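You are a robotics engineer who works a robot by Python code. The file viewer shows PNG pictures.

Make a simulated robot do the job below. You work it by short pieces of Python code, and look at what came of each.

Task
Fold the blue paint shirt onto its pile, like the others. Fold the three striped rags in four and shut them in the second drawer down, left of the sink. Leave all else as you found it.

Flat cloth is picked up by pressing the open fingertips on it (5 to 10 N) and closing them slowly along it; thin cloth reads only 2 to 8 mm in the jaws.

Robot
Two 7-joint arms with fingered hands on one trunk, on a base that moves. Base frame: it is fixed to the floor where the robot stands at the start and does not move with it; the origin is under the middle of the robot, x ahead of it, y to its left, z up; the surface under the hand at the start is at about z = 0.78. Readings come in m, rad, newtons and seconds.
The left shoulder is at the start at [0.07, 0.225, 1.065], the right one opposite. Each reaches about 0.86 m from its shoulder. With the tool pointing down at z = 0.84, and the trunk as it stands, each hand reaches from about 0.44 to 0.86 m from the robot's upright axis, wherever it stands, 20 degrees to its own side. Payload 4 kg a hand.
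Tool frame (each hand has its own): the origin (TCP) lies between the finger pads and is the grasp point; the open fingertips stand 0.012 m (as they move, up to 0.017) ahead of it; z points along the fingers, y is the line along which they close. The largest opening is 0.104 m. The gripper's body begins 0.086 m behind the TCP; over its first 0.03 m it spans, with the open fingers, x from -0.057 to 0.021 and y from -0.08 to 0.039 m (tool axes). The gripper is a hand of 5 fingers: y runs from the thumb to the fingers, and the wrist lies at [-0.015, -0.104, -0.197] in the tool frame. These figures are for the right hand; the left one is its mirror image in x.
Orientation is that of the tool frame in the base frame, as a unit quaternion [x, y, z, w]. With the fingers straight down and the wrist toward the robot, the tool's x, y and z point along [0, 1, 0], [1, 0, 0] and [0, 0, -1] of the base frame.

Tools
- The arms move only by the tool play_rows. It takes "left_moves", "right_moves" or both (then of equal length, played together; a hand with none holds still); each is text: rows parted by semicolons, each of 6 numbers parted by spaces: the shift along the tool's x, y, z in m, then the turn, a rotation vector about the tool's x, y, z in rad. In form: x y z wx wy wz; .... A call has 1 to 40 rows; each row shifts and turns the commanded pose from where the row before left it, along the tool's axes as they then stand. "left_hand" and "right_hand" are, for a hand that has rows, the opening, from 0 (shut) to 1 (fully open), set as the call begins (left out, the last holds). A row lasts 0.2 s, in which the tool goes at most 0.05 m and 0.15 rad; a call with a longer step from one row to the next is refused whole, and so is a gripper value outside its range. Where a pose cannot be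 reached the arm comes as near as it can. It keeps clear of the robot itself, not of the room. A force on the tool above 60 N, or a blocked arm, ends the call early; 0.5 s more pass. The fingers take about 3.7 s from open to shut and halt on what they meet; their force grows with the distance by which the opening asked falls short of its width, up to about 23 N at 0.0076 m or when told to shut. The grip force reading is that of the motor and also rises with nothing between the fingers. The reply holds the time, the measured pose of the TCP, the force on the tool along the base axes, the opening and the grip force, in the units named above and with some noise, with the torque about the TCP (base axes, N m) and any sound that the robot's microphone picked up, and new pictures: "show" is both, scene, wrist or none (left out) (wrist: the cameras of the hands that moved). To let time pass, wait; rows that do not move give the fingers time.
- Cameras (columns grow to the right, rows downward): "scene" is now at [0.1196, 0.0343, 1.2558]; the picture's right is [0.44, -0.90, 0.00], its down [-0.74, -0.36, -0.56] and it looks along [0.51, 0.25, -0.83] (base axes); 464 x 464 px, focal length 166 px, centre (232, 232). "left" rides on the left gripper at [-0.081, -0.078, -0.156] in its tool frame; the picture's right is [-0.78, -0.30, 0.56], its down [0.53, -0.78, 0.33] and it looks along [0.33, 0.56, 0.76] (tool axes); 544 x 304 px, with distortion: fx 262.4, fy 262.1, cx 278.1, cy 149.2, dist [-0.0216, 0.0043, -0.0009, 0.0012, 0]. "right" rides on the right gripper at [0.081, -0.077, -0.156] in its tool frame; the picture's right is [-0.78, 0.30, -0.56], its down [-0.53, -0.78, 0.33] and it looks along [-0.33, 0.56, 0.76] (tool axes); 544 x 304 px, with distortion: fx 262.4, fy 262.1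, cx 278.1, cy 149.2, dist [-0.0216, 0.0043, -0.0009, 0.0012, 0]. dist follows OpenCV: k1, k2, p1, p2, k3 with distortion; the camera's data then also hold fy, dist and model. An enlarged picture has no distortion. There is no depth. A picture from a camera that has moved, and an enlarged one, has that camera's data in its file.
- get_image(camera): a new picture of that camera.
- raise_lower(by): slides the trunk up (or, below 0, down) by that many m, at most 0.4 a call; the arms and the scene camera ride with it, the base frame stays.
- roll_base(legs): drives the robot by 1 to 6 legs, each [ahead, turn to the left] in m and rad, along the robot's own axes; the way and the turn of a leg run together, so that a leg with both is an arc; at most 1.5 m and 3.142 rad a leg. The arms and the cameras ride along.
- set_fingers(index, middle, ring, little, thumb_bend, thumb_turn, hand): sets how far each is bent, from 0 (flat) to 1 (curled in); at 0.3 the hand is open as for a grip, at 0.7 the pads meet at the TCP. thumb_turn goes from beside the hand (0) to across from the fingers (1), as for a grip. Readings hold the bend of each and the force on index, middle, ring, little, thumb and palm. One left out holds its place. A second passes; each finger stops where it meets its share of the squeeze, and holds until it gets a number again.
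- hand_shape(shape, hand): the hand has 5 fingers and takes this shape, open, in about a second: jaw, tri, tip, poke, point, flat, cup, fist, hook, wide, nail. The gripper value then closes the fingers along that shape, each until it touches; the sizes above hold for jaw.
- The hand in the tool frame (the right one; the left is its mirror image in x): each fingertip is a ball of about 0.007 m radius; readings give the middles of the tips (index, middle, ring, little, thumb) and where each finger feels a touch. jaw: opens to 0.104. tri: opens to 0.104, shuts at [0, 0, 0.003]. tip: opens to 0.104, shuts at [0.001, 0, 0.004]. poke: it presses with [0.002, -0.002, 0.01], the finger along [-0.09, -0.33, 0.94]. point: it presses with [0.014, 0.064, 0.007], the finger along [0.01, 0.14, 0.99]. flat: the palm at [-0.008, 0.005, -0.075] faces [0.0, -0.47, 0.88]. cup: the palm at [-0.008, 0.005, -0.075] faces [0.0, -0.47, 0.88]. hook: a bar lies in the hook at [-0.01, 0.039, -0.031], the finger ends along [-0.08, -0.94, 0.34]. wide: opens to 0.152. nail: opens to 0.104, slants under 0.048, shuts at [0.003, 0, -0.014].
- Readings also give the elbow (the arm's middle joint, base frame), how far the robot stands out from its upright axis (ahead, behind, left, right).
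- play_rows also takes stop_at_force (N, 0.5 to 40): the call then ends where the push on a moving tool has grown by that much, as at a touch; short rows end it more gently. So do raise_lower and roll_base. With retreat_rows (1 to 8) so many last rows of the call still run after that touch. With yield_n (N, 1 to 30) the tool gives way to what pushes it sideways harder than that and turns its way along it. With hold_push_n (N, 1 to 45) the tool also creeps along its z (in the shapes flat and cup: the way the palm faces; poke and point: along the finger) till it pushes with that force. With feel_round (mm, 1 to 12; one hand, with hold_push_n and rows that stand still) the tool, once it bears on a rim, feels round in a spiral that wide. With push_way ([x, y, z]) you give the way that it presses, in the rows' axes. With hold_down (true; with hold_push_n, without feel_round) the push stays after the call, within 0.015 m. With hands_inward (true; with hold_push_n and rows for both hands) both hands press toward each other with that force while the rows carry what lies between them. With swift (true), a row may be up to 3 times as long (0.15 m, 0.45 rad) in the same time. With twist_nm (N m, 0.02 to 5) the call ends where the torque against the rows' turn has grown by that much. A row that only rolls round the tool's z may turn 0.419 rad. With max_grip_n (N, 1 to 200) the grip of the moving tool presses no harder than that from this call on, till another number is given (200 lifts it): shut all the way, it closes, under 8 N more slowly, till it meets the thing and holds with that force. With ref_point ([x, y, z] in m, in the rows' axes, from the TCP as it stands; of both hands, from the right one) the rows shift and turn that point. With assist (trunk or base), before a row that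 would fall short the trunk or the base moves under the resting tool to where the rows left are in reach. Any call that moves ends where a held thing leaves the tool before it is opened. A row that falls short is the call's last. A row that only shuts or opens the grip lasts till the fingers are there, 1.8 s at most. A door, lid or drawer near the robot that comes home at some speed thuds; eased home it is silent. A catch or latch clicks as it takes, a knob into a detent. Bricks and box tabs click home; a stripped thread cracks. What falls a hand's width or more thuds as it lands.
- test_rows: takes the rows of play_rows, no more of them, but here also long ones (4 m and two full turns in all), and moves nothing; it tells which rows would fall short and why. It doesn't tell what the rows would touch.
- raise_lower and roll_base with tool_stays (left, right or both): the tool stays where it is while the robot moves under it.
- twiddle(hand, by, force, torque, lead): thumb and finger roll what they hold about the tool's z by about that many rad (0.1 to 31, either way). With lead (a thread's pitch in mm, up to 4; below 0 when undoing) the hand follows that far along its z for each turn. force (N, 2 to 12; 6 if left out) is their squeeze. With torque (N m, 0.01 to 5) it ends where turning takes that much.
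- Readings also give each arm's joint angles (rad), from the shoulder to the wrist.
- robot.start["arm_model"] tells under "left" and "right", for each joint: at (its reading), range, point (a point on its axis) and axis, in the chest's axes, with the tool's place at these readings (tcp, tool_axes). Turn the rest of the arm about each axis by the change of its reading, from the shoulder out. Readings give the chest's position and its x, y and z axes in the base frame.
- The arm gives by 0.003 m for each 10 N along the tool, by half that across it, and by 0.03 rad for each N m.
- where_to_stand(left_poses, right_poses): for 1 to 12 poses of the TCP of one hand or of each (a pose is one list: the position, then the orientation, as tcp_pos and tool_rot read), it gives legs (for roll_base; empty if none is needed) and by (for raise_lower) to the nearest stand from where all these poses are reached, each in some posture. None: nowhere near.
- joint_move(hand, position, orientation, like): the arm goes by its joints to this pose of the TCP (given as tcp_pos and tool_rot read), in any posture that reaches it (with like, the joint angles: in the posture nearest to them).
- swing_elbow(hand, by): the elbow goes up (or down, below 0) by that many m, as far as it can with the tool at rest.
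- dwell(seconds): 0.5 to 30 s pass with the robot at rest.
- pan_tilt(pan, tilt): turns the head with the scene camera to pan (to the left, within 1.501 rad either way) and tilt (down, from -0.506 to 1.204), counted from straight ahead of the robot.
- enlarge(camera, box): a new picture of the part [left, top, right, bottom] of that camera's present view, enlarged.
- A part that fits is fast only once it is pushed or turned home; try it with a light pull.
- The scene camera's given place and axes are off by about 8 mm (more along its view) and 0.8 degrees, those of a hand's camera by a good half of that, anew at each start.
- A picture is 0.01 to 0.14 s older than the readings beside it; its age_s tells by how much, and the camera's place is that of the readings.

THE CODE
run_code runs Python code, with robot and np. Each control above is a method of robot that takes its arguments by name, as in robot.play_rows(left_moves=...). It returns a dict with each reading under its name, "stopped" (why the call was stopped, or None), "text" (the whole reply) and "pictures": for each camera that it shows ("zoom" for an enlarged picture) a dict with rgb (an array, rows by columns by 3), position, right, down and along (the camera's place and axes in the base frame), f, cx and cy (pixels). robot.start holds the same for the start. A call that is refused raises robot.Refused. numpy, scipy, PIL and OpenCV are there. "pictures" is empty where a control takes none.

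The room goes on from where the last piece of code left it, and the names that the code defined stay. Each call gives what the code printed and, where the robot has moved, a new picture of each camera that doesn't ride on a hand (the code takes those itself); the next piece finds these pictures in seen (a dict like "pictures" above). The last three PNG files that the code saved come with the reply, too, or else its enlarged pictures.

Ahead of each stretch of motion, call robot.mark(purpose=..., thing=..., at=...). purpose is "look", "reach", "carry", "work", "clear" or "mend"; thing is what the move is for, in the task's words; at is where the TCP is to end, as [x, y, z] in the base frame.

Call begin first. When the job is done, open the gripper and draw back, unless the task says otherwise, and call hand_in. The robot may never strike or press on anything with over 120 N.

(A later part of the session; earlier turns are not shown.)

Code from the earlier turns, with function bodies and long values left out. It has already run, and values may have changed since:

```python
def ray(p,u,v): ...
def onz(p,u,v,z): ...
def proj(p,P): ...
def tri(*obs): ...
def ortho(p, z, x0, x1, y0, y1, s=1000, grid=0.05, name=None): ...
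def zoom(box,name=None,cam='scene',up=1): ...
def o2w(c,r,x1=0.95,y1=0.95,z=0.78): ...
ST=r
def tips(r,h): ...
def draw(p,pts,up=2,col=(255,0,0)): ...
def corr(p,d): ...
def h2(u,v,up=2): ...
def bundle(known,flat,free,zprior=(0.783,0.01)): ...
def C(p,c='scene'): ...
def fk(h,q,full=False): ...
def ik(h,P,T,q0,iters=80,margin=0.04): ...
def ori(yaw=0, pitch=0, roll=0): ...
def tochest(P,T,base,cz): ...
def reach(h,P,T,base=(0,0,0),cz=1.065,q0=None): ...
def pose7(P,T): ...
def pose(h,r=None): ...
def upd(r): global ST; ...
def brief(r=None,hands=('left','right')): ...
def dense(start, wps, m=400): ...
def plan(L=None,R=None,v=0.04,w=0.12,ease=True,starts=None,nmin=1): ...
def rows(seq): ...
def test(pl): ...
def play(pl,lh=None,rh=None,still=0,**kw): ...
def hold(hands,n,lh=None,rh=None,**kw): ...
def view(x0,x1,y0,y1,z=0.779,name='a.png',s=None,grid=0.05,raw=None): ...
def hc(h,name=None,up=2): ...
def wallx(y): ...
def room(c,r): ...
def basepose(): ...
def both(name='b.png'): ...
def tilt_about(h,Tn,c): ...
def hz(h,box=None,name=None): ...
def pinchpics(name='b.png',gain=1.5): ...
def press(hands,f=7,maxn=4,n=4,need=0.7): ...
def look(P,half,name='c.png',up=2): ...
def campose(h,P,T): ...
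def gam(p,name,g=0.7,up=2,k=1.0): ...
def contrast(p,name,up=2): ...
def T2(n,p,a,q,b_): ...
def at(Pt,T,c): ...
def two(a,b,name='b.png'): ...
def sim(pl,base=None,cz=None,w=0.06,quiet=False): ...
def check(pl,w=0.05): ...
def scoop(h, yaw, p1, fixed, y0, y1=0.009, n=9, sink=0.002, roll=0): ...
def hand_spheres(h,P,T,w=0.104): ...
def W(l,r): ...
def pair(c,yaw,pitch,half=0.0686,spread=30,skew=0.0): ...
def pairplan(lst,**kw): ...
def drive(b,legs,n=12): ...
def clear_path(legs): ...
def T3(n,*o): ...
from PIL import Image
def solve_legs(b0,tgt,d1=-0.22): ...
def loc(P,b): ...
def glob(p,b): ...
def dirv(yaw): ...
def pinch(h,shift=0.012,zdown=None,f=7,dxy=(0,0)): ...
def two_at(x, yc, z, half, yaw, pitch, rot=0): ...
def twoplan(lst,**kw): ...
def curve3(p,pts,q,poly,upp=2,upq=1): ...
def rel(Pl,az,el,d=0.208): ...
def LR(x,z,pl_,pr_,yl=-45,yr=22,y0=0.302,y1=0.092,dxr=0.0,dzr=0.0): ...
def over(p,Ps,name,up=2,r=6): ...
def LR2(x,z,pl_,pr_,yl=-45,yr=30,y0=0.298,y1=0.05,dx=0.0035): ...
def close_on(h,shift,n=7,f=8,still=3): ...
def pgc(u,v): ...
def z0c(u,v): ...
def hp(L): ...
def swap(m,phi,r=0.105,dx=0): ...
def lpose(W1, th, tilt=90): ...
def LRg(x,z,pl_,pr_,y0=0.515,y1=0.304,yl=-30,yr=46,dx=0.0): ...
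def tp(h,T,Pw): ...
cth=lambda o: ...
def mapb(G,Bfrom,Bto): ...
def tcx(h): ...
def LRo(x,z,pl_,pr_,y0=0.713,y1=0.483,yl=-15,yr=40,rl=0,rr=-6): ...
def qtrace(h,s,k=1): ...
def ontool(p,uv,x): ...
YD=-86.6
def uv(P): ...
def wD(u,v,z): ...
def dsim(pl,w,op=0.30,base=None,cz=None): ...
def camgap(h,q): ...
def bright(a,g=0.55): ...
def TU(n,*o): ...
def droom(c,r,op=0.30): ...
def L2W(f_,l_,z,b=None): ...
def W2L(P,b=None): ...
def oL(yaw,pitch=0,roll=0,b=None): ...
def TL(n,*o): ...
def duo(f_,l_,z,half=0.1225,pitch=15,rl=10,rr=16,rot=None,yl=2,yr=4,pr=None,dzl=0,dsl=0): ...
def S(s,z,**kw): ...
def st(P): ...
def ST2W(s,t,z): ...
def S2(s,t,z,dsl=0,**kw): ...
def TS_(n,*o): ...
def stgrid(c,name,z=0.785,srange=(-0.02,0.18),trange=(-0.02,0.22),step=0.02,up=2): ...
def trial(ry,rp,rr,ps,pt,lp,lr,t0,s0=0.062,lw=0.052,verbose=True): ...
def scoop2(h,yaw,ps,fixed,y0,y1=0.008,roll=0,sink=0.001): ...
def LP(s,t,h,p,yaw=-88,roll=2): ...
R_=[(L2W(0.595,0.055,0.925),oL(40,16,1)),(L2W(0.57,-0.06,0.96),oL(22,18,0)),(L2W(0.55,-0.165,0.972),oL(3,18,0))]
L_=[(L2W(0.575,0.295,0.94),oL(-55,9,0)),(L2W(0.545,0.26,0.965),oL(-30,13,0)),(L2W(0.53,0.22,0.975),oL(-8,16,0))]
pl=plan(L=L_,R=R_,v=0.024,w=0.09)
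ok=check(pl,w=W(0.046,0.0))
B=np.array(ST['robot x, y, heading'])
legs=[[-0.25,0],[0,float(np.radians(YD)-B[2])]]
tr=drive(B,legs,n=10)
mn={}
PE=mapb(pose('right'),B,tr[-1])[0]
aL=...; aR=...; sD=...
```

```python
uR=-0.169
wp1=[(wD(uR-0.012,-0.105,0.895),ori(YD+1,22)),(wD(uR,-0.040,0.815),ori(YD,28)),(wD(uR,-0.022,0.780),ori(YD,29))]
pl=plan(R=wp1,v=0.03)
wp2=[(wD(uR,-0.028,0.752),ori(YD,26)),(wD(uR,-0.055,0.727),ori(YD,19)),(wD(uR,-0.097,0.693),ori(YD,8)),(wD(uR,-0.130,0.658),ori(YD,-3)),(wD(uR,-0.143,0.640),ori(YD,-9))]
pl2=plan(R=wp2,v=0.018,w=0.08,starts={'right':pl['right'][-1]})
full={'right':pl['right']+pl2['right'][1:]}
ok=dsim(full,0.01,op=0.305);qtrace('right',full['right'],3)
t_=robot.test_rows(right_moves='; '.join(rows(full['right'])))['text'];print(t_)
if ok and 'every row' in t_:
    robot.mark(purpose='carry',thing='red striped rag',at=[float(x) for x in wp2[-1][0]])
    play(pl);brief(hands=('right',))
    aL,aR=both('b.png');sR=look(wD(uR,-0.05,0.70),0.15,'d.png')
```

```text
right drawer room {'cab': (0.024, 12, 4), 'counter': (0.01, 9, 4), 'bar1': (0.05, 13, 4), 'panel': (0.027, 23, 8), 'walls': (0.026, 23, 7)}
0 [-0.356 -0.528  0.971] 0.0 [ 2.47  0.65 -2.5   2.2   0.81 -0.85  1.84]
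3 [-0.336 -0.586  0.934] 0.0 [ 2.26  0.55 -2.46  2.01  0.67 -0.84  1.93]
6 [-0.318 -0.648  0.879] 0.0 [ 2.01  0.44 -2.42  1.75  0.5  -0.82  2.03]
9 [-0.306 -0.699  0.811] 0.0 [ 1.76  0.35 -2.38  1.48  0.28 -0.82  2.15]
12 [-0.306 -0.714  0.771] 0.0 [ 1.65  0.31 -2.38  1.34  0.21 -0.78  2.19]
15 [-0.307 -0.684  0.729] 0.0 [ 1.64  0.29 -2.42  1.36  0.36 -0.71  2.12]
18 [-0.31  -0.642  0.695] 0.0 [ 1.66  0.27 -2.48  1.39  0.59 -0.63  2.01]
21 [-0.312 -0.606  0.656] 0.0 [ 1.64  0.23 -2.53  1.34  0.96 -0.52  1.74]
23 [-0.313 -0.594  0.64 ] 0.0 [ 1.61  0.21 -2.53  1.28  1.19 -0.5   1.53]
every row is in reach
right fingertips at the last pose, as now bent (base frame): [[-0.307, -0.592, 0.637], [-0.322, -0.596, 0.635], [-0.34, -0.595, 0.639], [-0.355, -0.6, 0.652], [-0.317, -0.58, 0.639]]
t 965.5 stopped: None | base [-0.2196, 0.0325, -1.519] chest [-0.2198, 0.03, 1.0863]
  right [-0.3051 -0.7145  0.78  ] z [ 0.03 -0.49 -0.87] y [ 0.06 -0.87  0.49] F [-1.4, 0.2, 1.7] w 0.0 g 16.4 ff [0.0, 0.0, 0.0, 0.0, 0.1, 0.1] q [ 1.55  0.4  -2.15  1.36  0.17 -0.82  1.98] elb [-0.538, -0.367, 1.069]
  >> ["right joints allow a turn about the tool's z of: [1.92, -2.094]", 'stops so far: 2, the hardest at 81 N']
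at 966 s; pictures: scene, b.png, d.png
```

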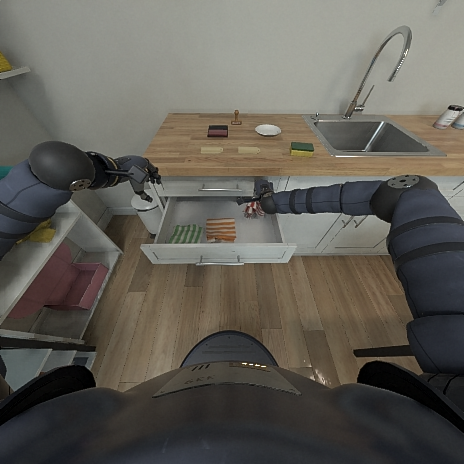

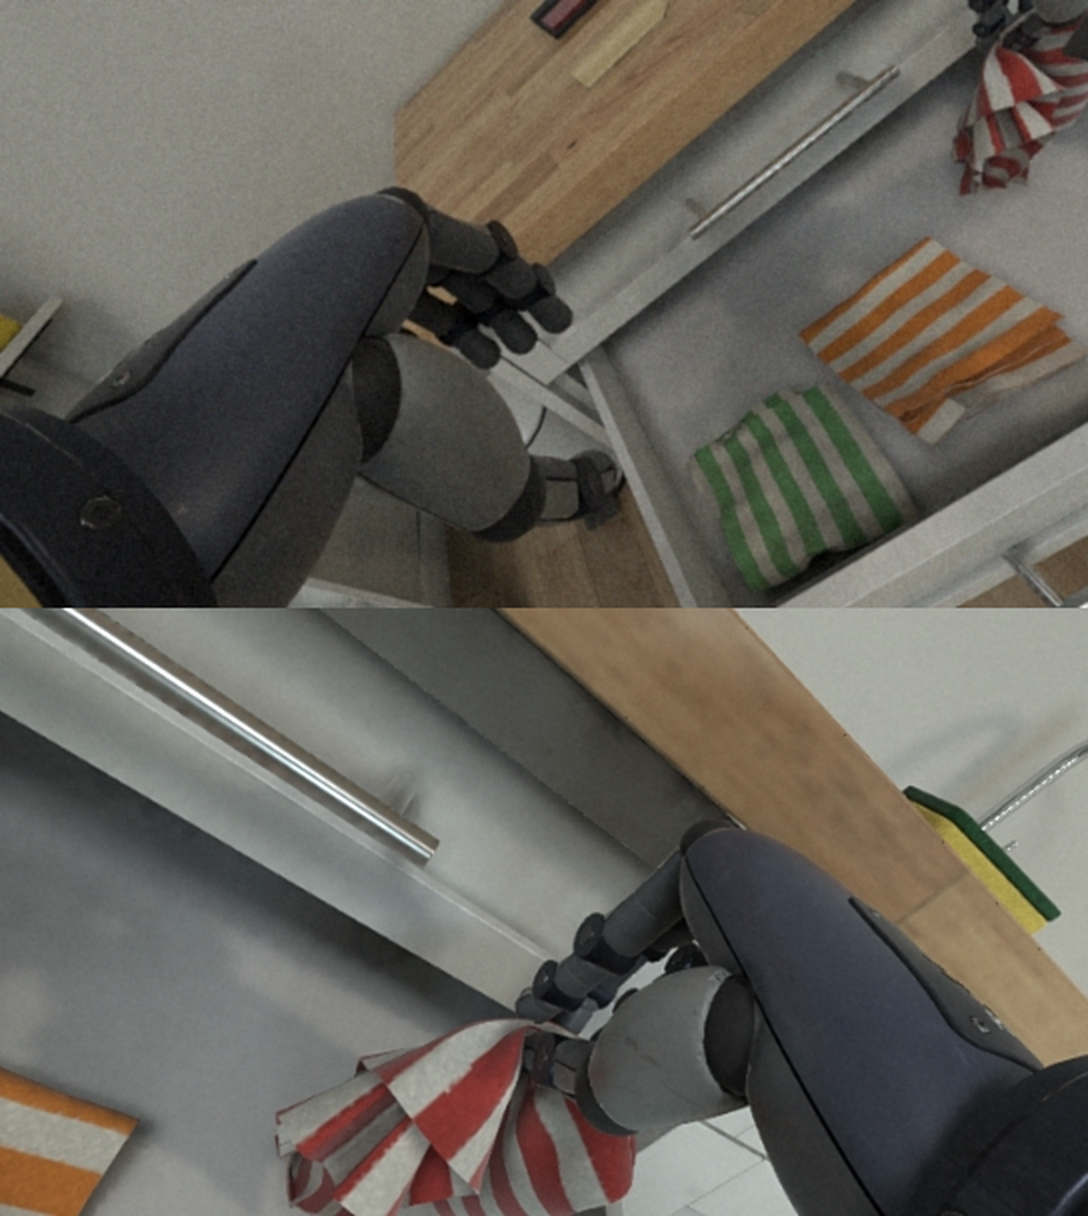

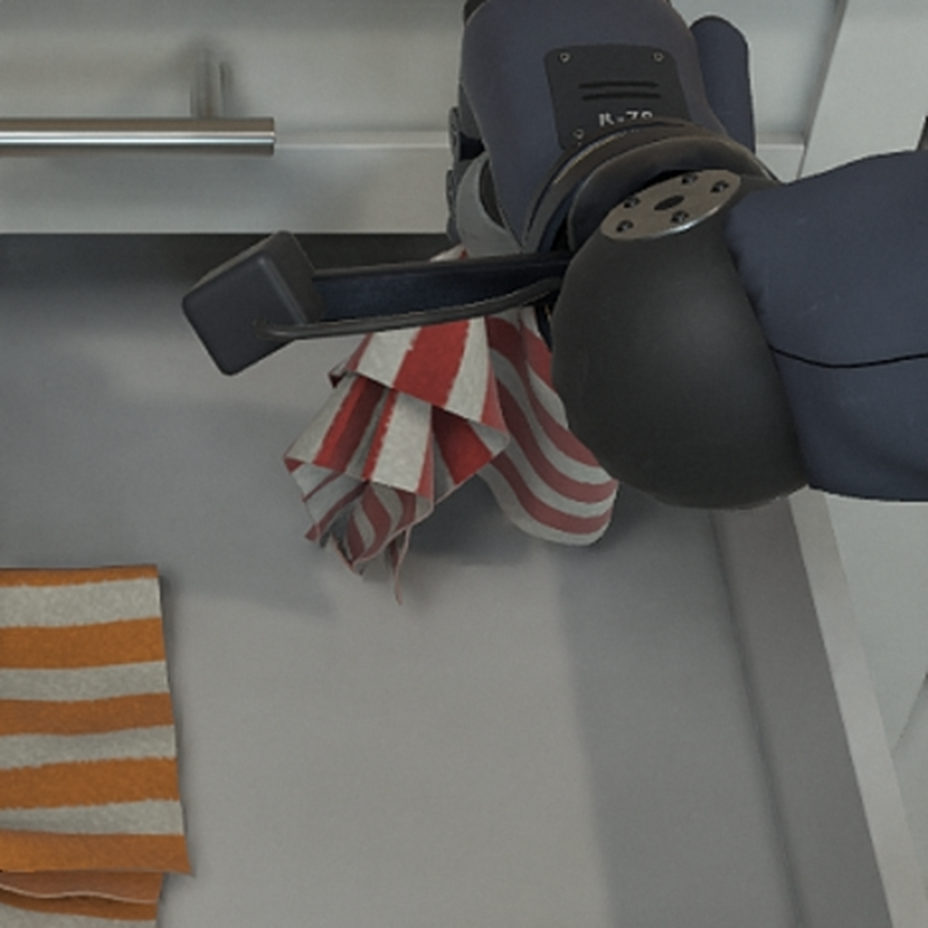

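```python
zl=hz('left',[430,0,544,114],'e.png');print(zl['rgb'].shape)
Image.open('e.png').resize((zl['rgb'].shape[1]*2,zl['rgb'].shape[0]*2),Image.LANCZOS).save('e.png')
s2=look(wD(-0.16,-0.04,0.68),0.09,'d.png')
for z in (0.63,0.645,0.66,0.675):
    print(z,[uv(onz(sR,*h2(*q),z)) for q in ((401,604),(362,575),(306,538),(590,545))])
    print('   ',[np.round(proj(zl,onz(sR,*h2(*q),z))[0]*2+.5) for q in ((401,604),(362,575),(306,538),(590,545))])
```

```text
(307, 544, 3)
0.63 [array([-0.1545, -0.046 ,  0.63  ]), array([-0.142 , -0.0325,  0.63  ]), array([-0.1235, -0.0149,  0.63  ]), array([-0.2235, -0.0188,  0.63  ])]
    [array([862., 499.]), array([787., 508.]), array([690., 524.]), array([980., 325.])]
0.645 [array([-0.1519, -0.0592,  0.645 ]), array([-0.1397, -0.046 ,  0.645 ]), array([-0.1216, -0.0288,  0.645 ]), array([-0.2193, -0.0326,  0.645 ])]
    [array([891., 490.]), array([814., 500.]), array([715., 516.]), array([1011.,  313.])]
0.66 [array([-0.1493, -0.0724,  0.66  ]), array([-0.1374, -0.0595,  0.66  ]), array([-0.1197, -0.0427,  0.66  ]), array([-0.2151, -0.0464,  0.66  ])]
    [array([923., 480.]), array([844., 490.]), array([741., 507.]), array([1045.,  299.])]
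0.675 [array([-0.1467, -0.0855,  0.675 ]), array([-0.1351, -0.073 ,  0.675 ]), array([-0.1178, -0.0566,  0.675 ]), array([-0.211 , -0.0602,  0.675 ])]
    [array([958., 469.]), array([876., 480.]), array([770., 497.]), array([1082.,  285.])]
at 967 s; pictures: e.png, d.png
```

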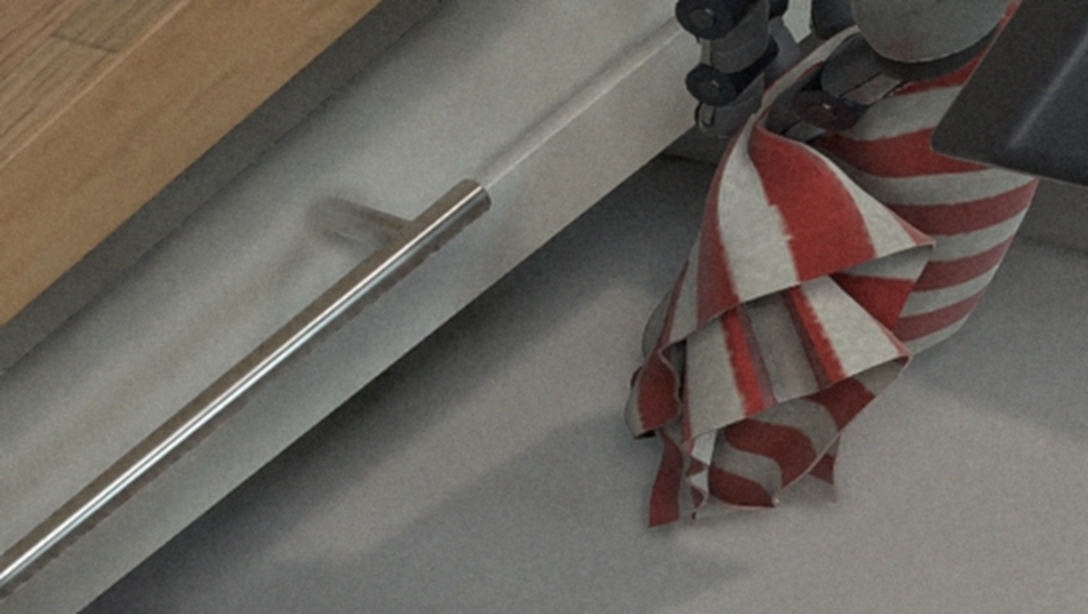

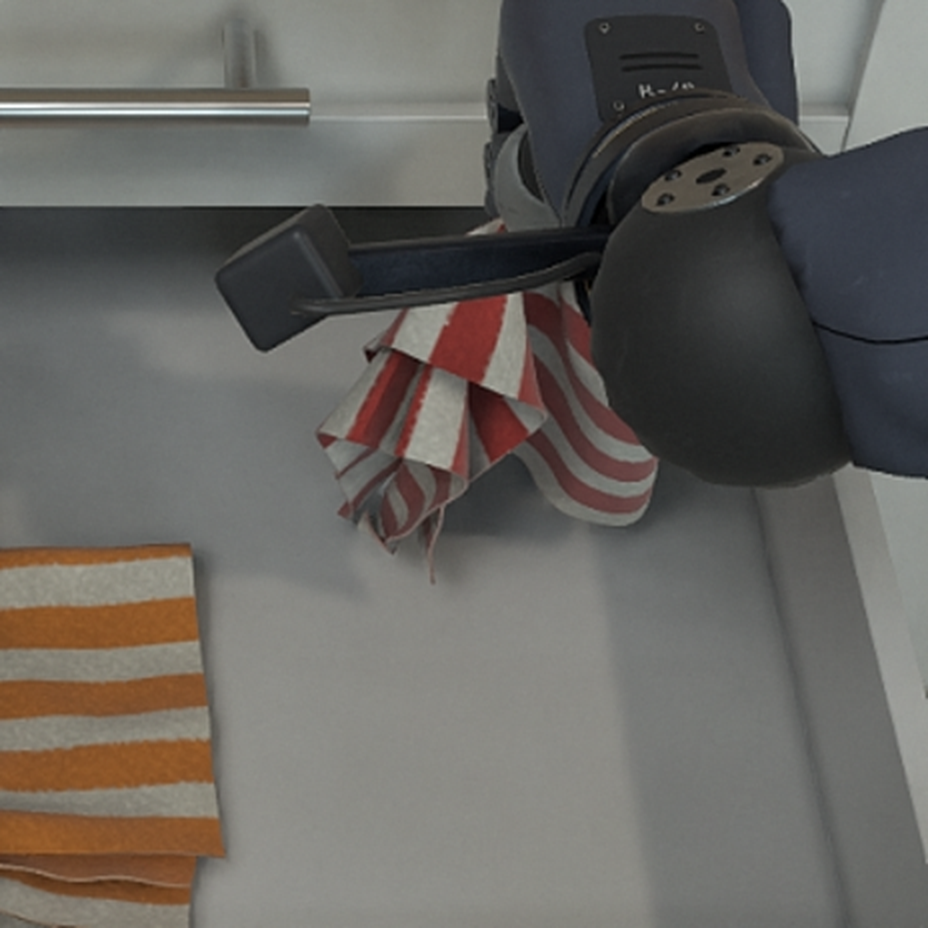

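```python
wp2=[(wD(uR,-0.026,0.764),ori(YD,27)),(wD(uR,-0.050,0.743),ori(YD,21)),(wD(uR,-0.084,0.716),ori(YD,12)),(wD(uR,-0.120,0.684),ori(YD,1)),(wD(uR,-0.146,0.657),ori(YD,-9)),(wD(uR,-0.155,0.643),ori(YD,-13))]
pl=plan(R=wp2,v=0.016,w=0.07)
ok=dsim(pl,0.01,op=0.305);ok2=dsim({'right':[(wD(uR,-0.175,0.630),ori(YD,-12))]},0.044,op=0.305)
t_=robot.test_rows(right_moves='; '.join(rows(pl['right']+[(wD(uR,-0.175,0.628),ori(YD,-12))])))['text'];print(t_)
if ok and 'every row' in t_:
    robot.mark(purpose='carry',thing='red striped rag',at=[float(x) for x in wp2[-1][0]])
    play(pl);brief(hands=('right',))
    aR=hc('right','b.png');zl=hz('left',[424,20,544,140],'e.png');Image.open('e.png').resize((1088,614),Image.LANCZOS).save('e.png');sR=look(wD(uR,-0.10,0.65),0.15,'d.png')
```

```text
right drawer room {'cab': (0.025, 0, 4), 'counter': (0.021, 0, 5), 'bar1': (0.051, 2, 4), 'panel': (0.02, 14, 8), 'walls': (0.026, 14, 7)}
right drawer room {'cab': (0.141, 0, 6), 'counter': (0.179, 0, 9), 'bar1': (0.14, 0, 6), 'panel': (-0.001, 0, 8), 'walls': (0.025, 0, 7)}
every row is in reach
right fingertips at the last pose, as now bent (base frame): [[-0.308, -0.56, 0.626], [-0.324, -0.563, 0.623], [-0.341, -0.563, 0.627], [-0.356, -0.569, 0.639], [-0.318, -0.548, 0.628]]
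t 969.9 stopped: None | base [-0.2196, 0.0325, -1.519] chest [-0.2198, 0.0301, 1.0859]
  right [-0.3121 -0.5819  0.6433] z [-0.    0.22 -0.97] y [ 0.05 -0.97 -0.22] F [-0.4, -0.2, 1.1] w 0.0 g 16.0 ff [0.0, 0.1, 0.0, 0.0, 0.1, 0.0] q [ 1.46  0.38 -2.15  1.29  1.14 -0.74  1.26] elb [-0.53, -0.367, 1.039]
  >> ["right joints allow a turn about the tool's z of: [1.396, -0.349]", 'stops so far: 2, the hardest at 81 N']
at 971 s; pictures: scene, b.png, e.png, d.png
```

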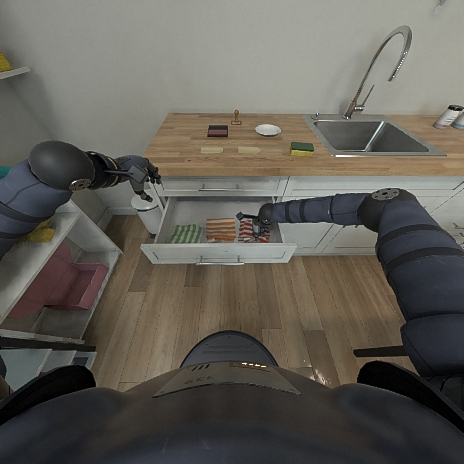

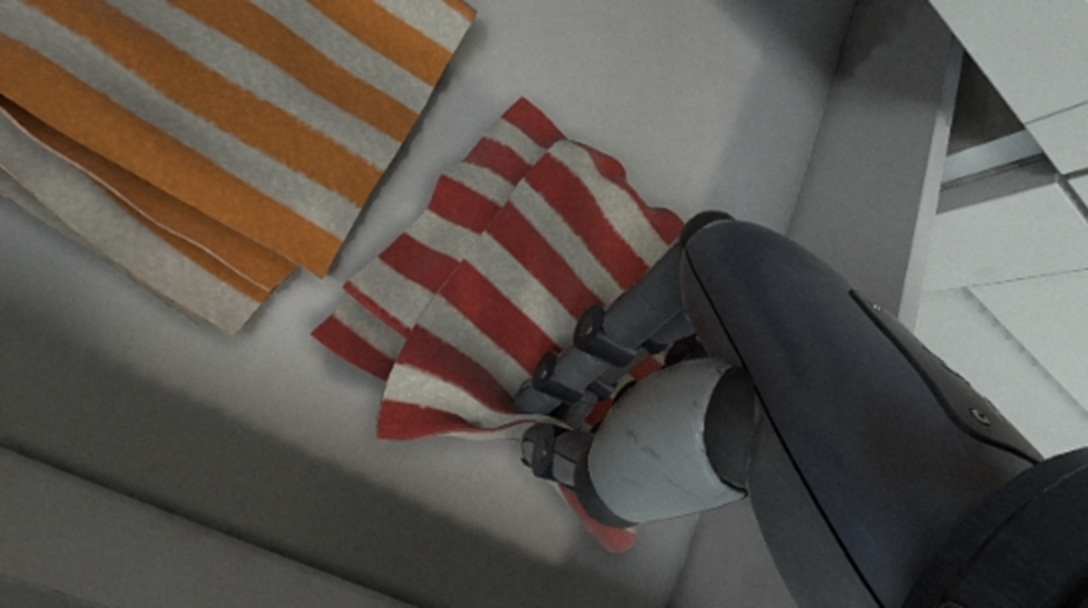

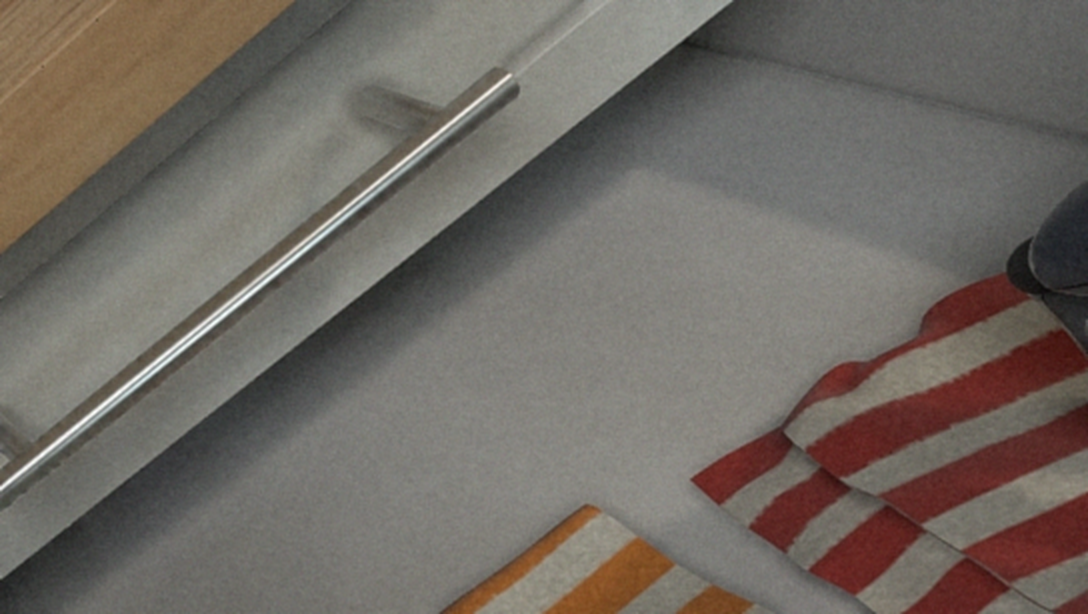

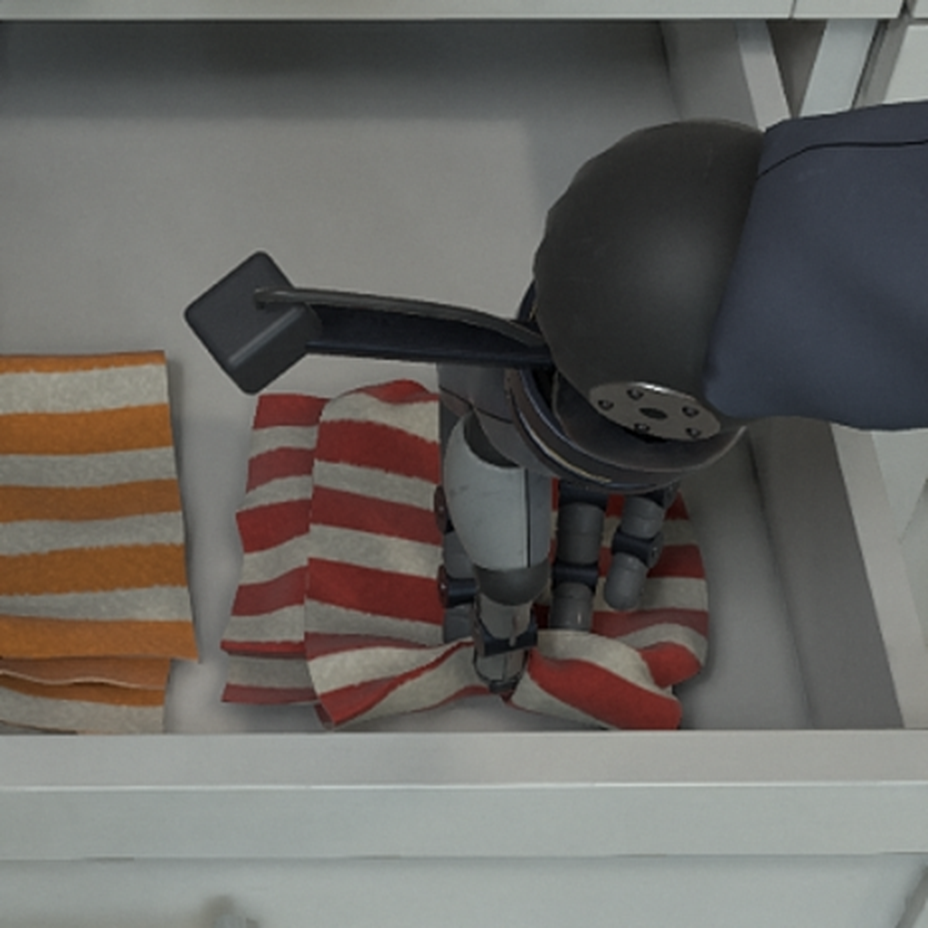

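```python
P,T=pose('right')
play({'right':[(P-[0,0,0.003*i],T) for i in range(5)]},stop_at_force=5);brief(hands=('right',))
print(np.round([uv(t) for t in tips(ST,'right')],4))
pl=scoop('right',YD,-16,'fingers',0.002,y1=0.019,n=7,sink=-0.002)
print(uv(pl['right'][-1][0]))
if dsim(pl,0.038,op=0.305):
    robot.mark(purpose='clear',thing='red striped rag',at=[float(x) for x in pl['right'][-1][0]])
    play(pl,rh=0.36,still=1);brief(hands=('right',));print(np.round([uv(t) for t in tips(ST,'right')],4))
aR=hc('right','b.png');sR=look(wD(uR,-0.10,0.65),0.13,'d.png')
```

```text
t 976.2 stopped: stopped in row 4 (right hand): the force on the tool changed by as much as was asked; the commanded pose now lies on the row's line, as far along as the tool got | base [-0.2196, 0.0325, -1.519] chest [-0.2196, 0.0305, 1.0859]
  right [-0.3112 -0.5832  0.6347] z [-0.    0.22 -0.97] y [ 0.05 -0.97 -0.22] F [2.7, 0.8, 2.6] w 0.0 g 16.1 ff [0.1, 0.1, 0.0, 0.1, 0.0, 0.0] q [ 1.43  0.37 -2.14  1.26  1.14 -0.73  1.25] elb [-0.526, -0.367, 1.032]
  >> ["right joints allow a turn about the tool's z of: [1.396, -0.349]", 'stops so far: 2, the hardest at 81 N', "stopped in row 4 (right hand): the force on the tool changed by as much as was asked; the commanded pose now lies on the row's line, as far along as the tool got"]
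[[-0.161  -0.1555  0.6317]
 [-0.1768 -0.1525  0.6299]
 [-0.1933 -0.1533  0.6335]
 [-0.2093 -0.1487  0.6457]
 [-0.1696 -0.1683  0.6345]]
[-0.1668 -0.1696  0.6414]
right drawer room {'cab': (0.118, 0, 6), 'counter': (0.157, 0, 9), 'bar1': (0.12, 0, 6), 'panel': (0.009, 7, 8), 'walls': (0.026, 0, 7)}
t 977.8 stopped: None | base [-0.2196, 0.0325, -1.519] chest [-0.2198, 0.03, 1.0859]
  right [-0.3134 -0.5663  0.6403] z [-0.02  0.27 -0.96] y [ 0.06 -0.96 -0.27] F [1.9, 1.0, 1.7] w 0.0367 g 0.0 ff [0.1, 0.0, 0.0, 0.0, 0.0, 0.0] q [ 1.45  0.39 -2.14  1.31  1.19 -0.77  1.21] elb [-0.532, -0.366, 1.038]
  >> ["right joints allow a turn about the tool's z of: [1.396, -1.396]", 'stops so far: 2, the hardest at 81 N']
[[-0.1622 -0.1458  0.6293]
 [-0.1801 -0.1467  0.6294]
 [-0.1955 -0.1455  0.6334]
 [-0.2112 -0.139   0.6435]
 [-0.1682 -0.1974  0.6447]]
at 978 s; pictures: scene, b.png, d.png
```

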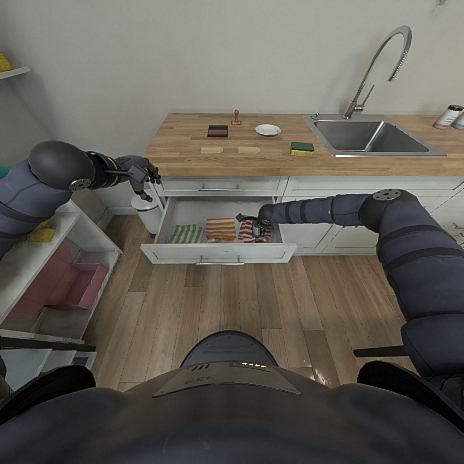

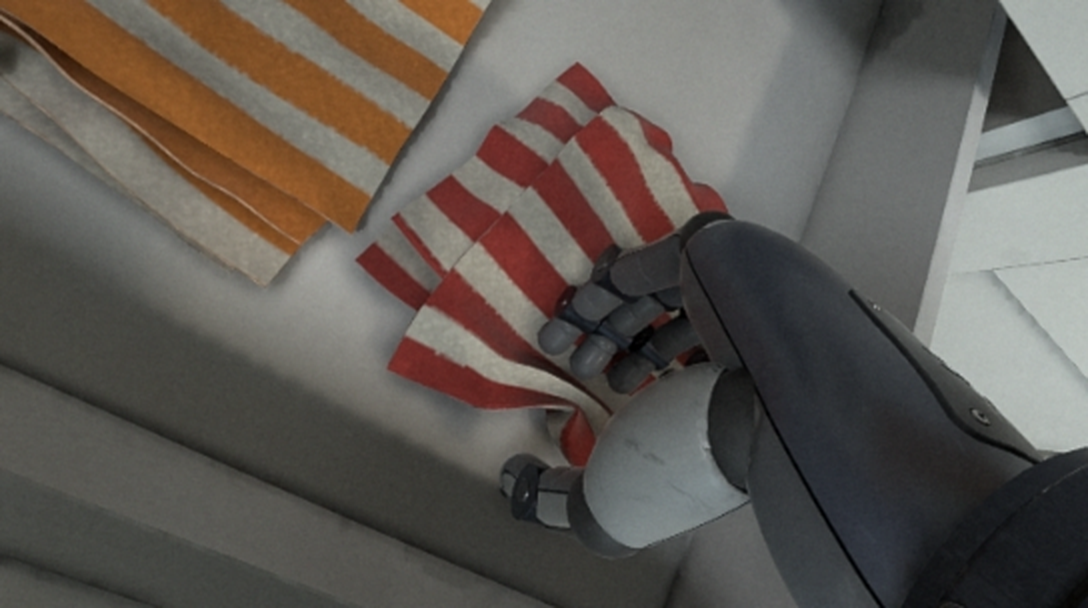

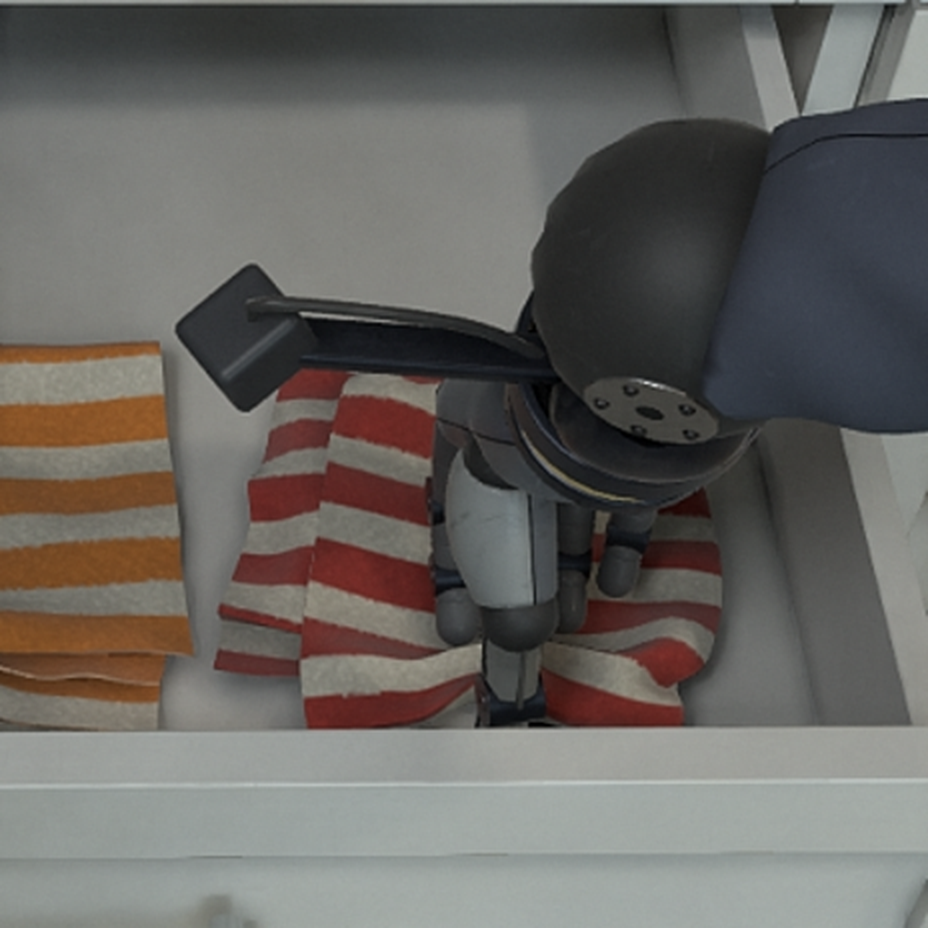

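```python
def cm_(y): return [-0.011,y,0.004]
u_=-0.178
wp=[at(wD(u_,-0.149,0.6340),ori(YD,-21),cm_(0.021)),at(wD(u_,-0.163,0.6335),ori(YD,-26),cm_(0.0145)),at(wD(u_,-0.181,0.6325),ori(YD,-29),cm_(0.0137)),at(wD(u_,-0.187,0.645),ori(YD,-29),cm_(0.0137)),at(wD(u_,-0.175,0.69),ori(YD,-20),cm_(0.0137)),at(wD(u_+0.005,-0.165,0.76),ori(YD,-2),cm_(0.0137))]
pl=plan(R=wp[:4],v=0.007,w=0.05,ease=False)
pl2=plan(R=wp[4:],v=0.022,w=0.08,starts={'right':pl['right'][-1]})
full={'right':pl['right']+pl2['right'][1:]}
ok=dsim(full,0.014,op=0.305);qtrace('right',full['right'],3)
t_=robot.test_rows(right_moves='; '.join(rows(full['right'])))['text'];print(t_)
```

```text
right drawer room {'cab': (0.119, 3, 6), 'counter': (0.125, 15, 6), 'bar1': (0.12, 2, 6), 'panel': (0.005, 7, 8), 'walls': (0.027, 0, 7)}
0 [-0.313 -0.566  0.64 ] 0.0 [ 1.45  0.39 -2.14  1.31  1.19 -0.77  1.21]
3 [-0.312 -0.567  0.644] 0.0 [ 1.43  0.34 -2.08  1.17  1.44 -0.86  0.96]
6 [-0.313 -0.55   0.643] 0.0 [ 1.42  0.34 -2.07  1.16  1.52 -0.91  0.9 ]
9 [-0.314 -0.54   0.655] 0.0 [ 1.45  0.37 -2.07  1.23  1.52 -0.93  0.93]
12 [-0.313 -0.551  0.702] 0.0 [ 1.58  0.44 -2.11  1.45  1.32 -0.89  1.16]
15 [-0.31  -0.557  0.749] 0.0 [ 1.68  0.51 -2.13  1.67  1.02 -0.9   1.46]
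17 [-0.308 -0.558  0.764] 0.0 [ 1.7   0.53 -2.13  1.75  0.89 -0.94  1.57]
every row is in reach
right fingertips at the last pose, as now bent (base frame): [[-0.3, -0.583, 0.76], [-0.317, -0.584, 0.76], [-0.334, -0.585, 0.764], [-0.349, -0.589, 0.776], [-0.309, -0.531, 0.763]]
at 978 s; pictures: scene
```

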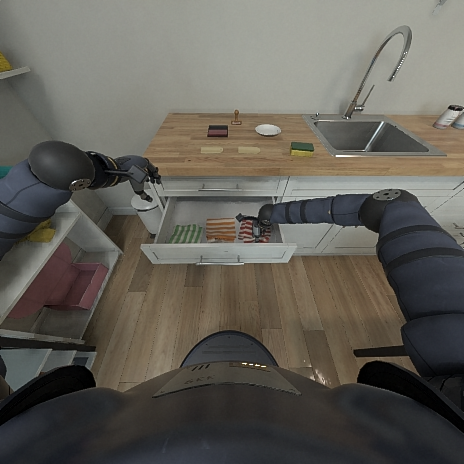

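```python
wp[2]=at(wD(u_,-0.179,0.6325),ori(YD,-29),cm_(0.0137));wp[3]=at(wD(u_,-0.183,0.645),ori(YD,-30),cm_(0.0137));wp[4]=at(wD(u_,-0.172,0.69),ori(YD,-21),cm_(0.0137))
pl=plan(R=wp[:4],v=0.007,w=0.05,ease=False)
pl2=plan(R=wp[4:],v=0.022,w=0.08,starts={'right':pl['right'][-1]})
full={'right':pl['right']+pl2['right'][1:]}
if dsim(full,0.014,op=0.305):
    robot.mark(purpose='work',thing='red striped rag',at=[float(x) for x in wp[2][0]])
    play(full,rh=0.13);brief(hands=('right',))
    aL,aR=both('b.png');sR=look(wD(uR,-0.10,0.65),0.13,'d.png')
```

```text
right drawer room {'cab': (0.119, 2, 6), 'counter': (0.123, 13, 6), 'bar1': (0.118, 11, 6), 'panel': (0.008, 6, 8), 'walls': (0.027, 0, 7)}
t 981.7 stopped: None | base [-0.2196, 0.0325, -1.519] chest [-0.2199, 0.0301, 1.0843]
  right [-0.3082 -0.5579  0.7646] z [-0.    0.04 -1.  ] y [ 0.05 -1.   -0.04] F [1.5, 0.8, 1.7] w 0.0132 g 0.1 ff [0.1, 0.1, 0.0, 0.1, 0.0, 0.1] q [ 1.72  0.53 -2.14  1.74  0.91 -0.94  1.56] elb [-0.576, -0.352, 1.116]
  >> ["right joints allow a turn about the tool's z of: [2.618, -0.524]", 'stops so far: 2, the hardest at 81 N']
at 982 s; pictures: scene, b.png, d.png
```

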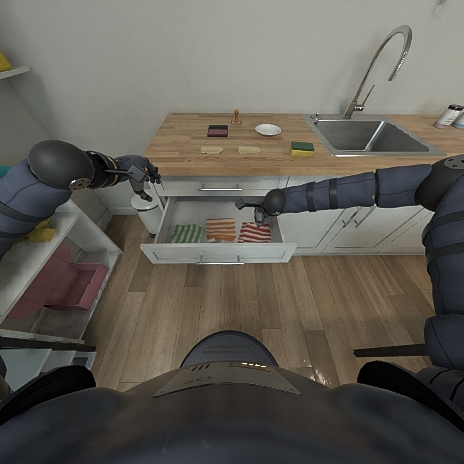

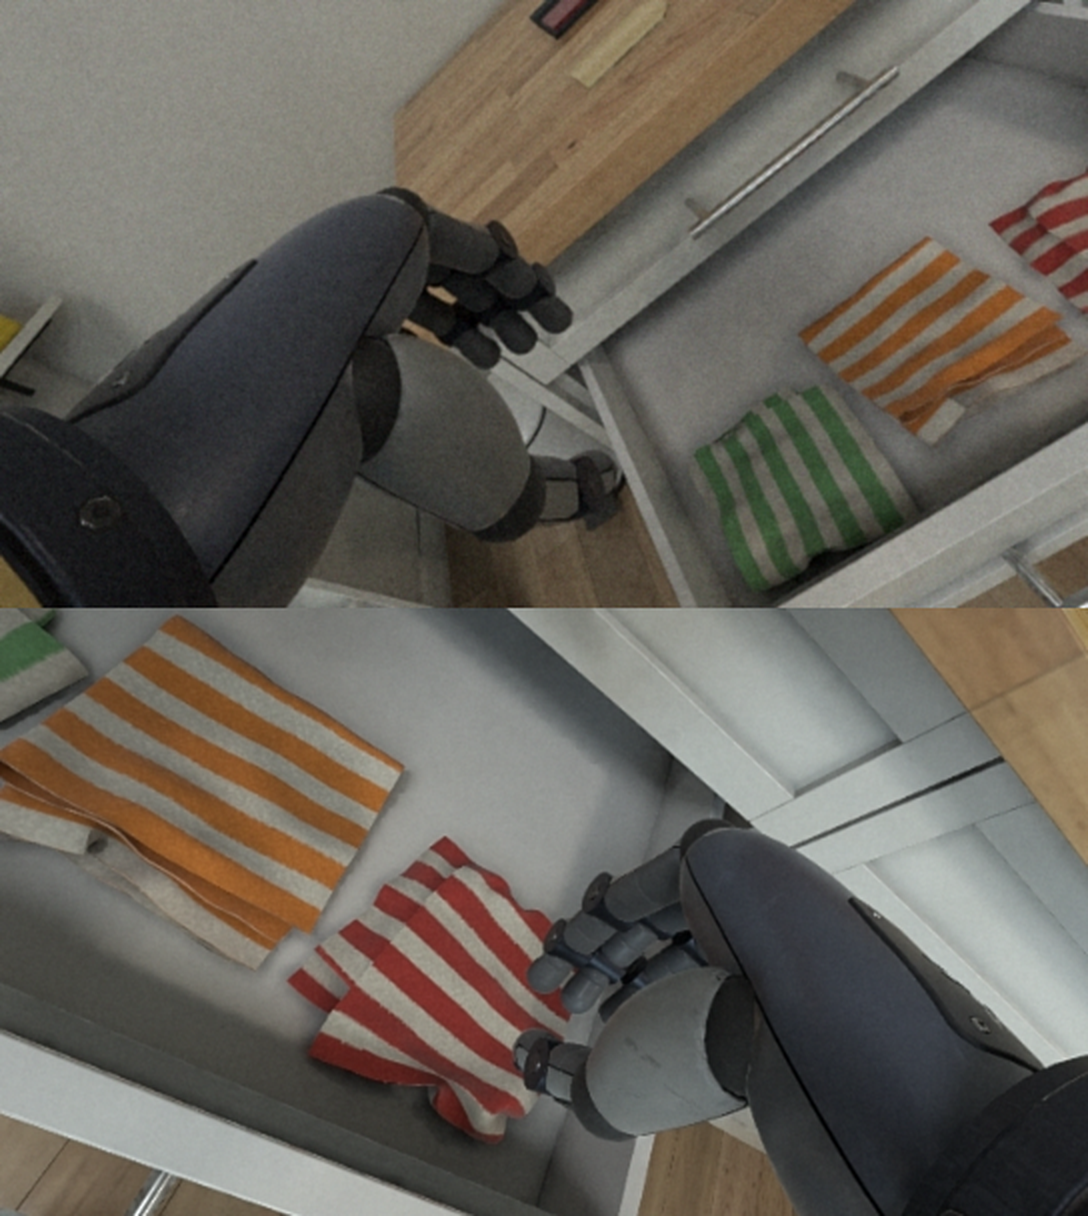

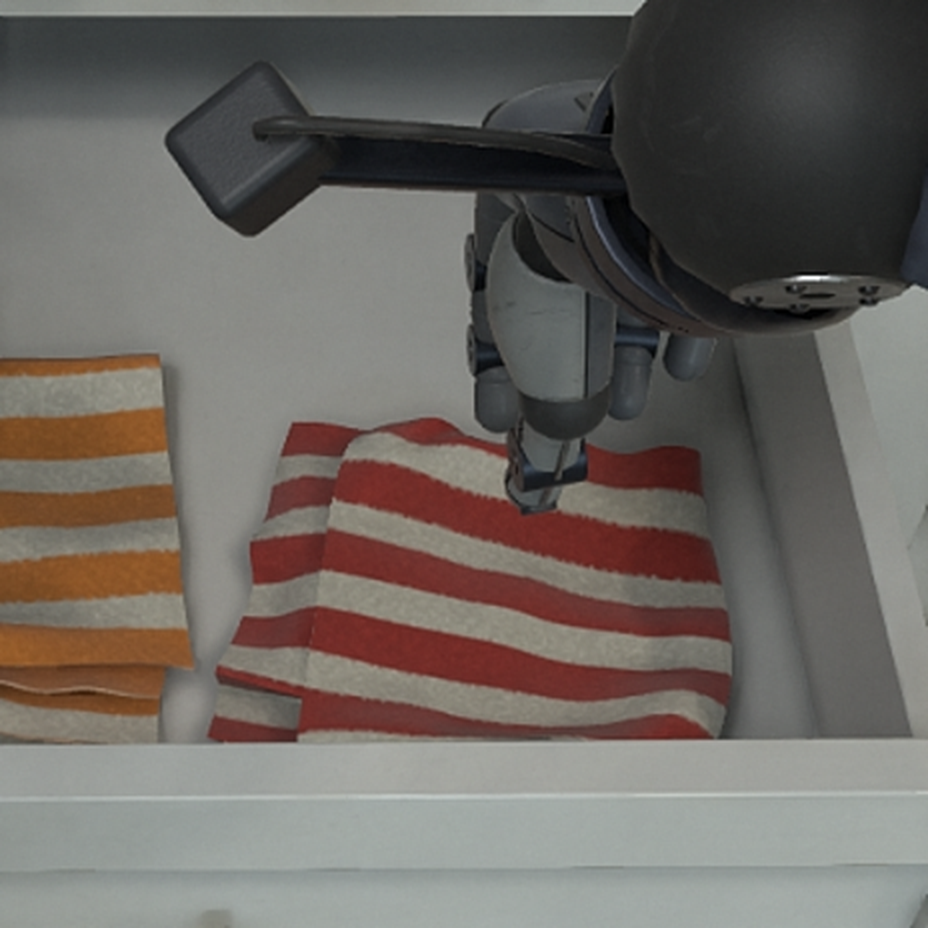

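```python
zr=hz('right',[120,100,310,280],'e.png');Image.fromarray(bright(zr['rgb'],0.7)).resize((1360,767),Image.LANCZOS).save('e.png')
zl=hz('left',[330,110,544,304]);Image.fromarray(bright(zl['rgb'],0.6)).resize((1360,767),Image.LANCZOS).save('f.png')
zo=hz('right',[0,0,220,190]);Image.fromarray(bright(zo['rgb'],0.7)).resize((1360,767),Image.LANCZOS).save('g.png')
for n,q in (('end L',(444,836)),('fold L inner',(289,979)),('fold L outer',(310,1054)),('fold R',(503,1140)),('fold mid',(432,1088))):
    print(n,[uv(onz(aR,*h2(q[0],q[1]-608),z)) for z in (0.625,0.64)])
for n,q in (('end L',(292,423)),('end R',(698,449)),('side R',(732,660))): print(n,uv(onz(sR,*h2(*q),0.625)))
```

```text
end L [array([-0.1129, -0.0491,  0.625 ]), array([-0.1113, -0.0589,  0.64  ])]
fold L inner [array([-0.082 , -0.1762,  0.625 ]), array([-0.0819, -0.1796,  0.64  ])]
fold L outer [array([-0.1104, -0.2044,  0.625 ]), array([-0.1089, -0.2064,  0.64  ])]
fold R [array([-0.2297, -0.2024,  0.625 ]), array([-0.2222, -0.2045,  0.64  ])]
fold mid [array([-0.177 , -0.1935,  0.625 ]), array([-0.1722, -0.1961,  0.64  ])]
end L [-0.115  -0.0545  0.625 ]
end R [-0.251  -0.0669  0.625 ]
side R [-0.2485 -0.154   0.625 ]
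at 982 s; pictures: e.png, f.png, g.png
```

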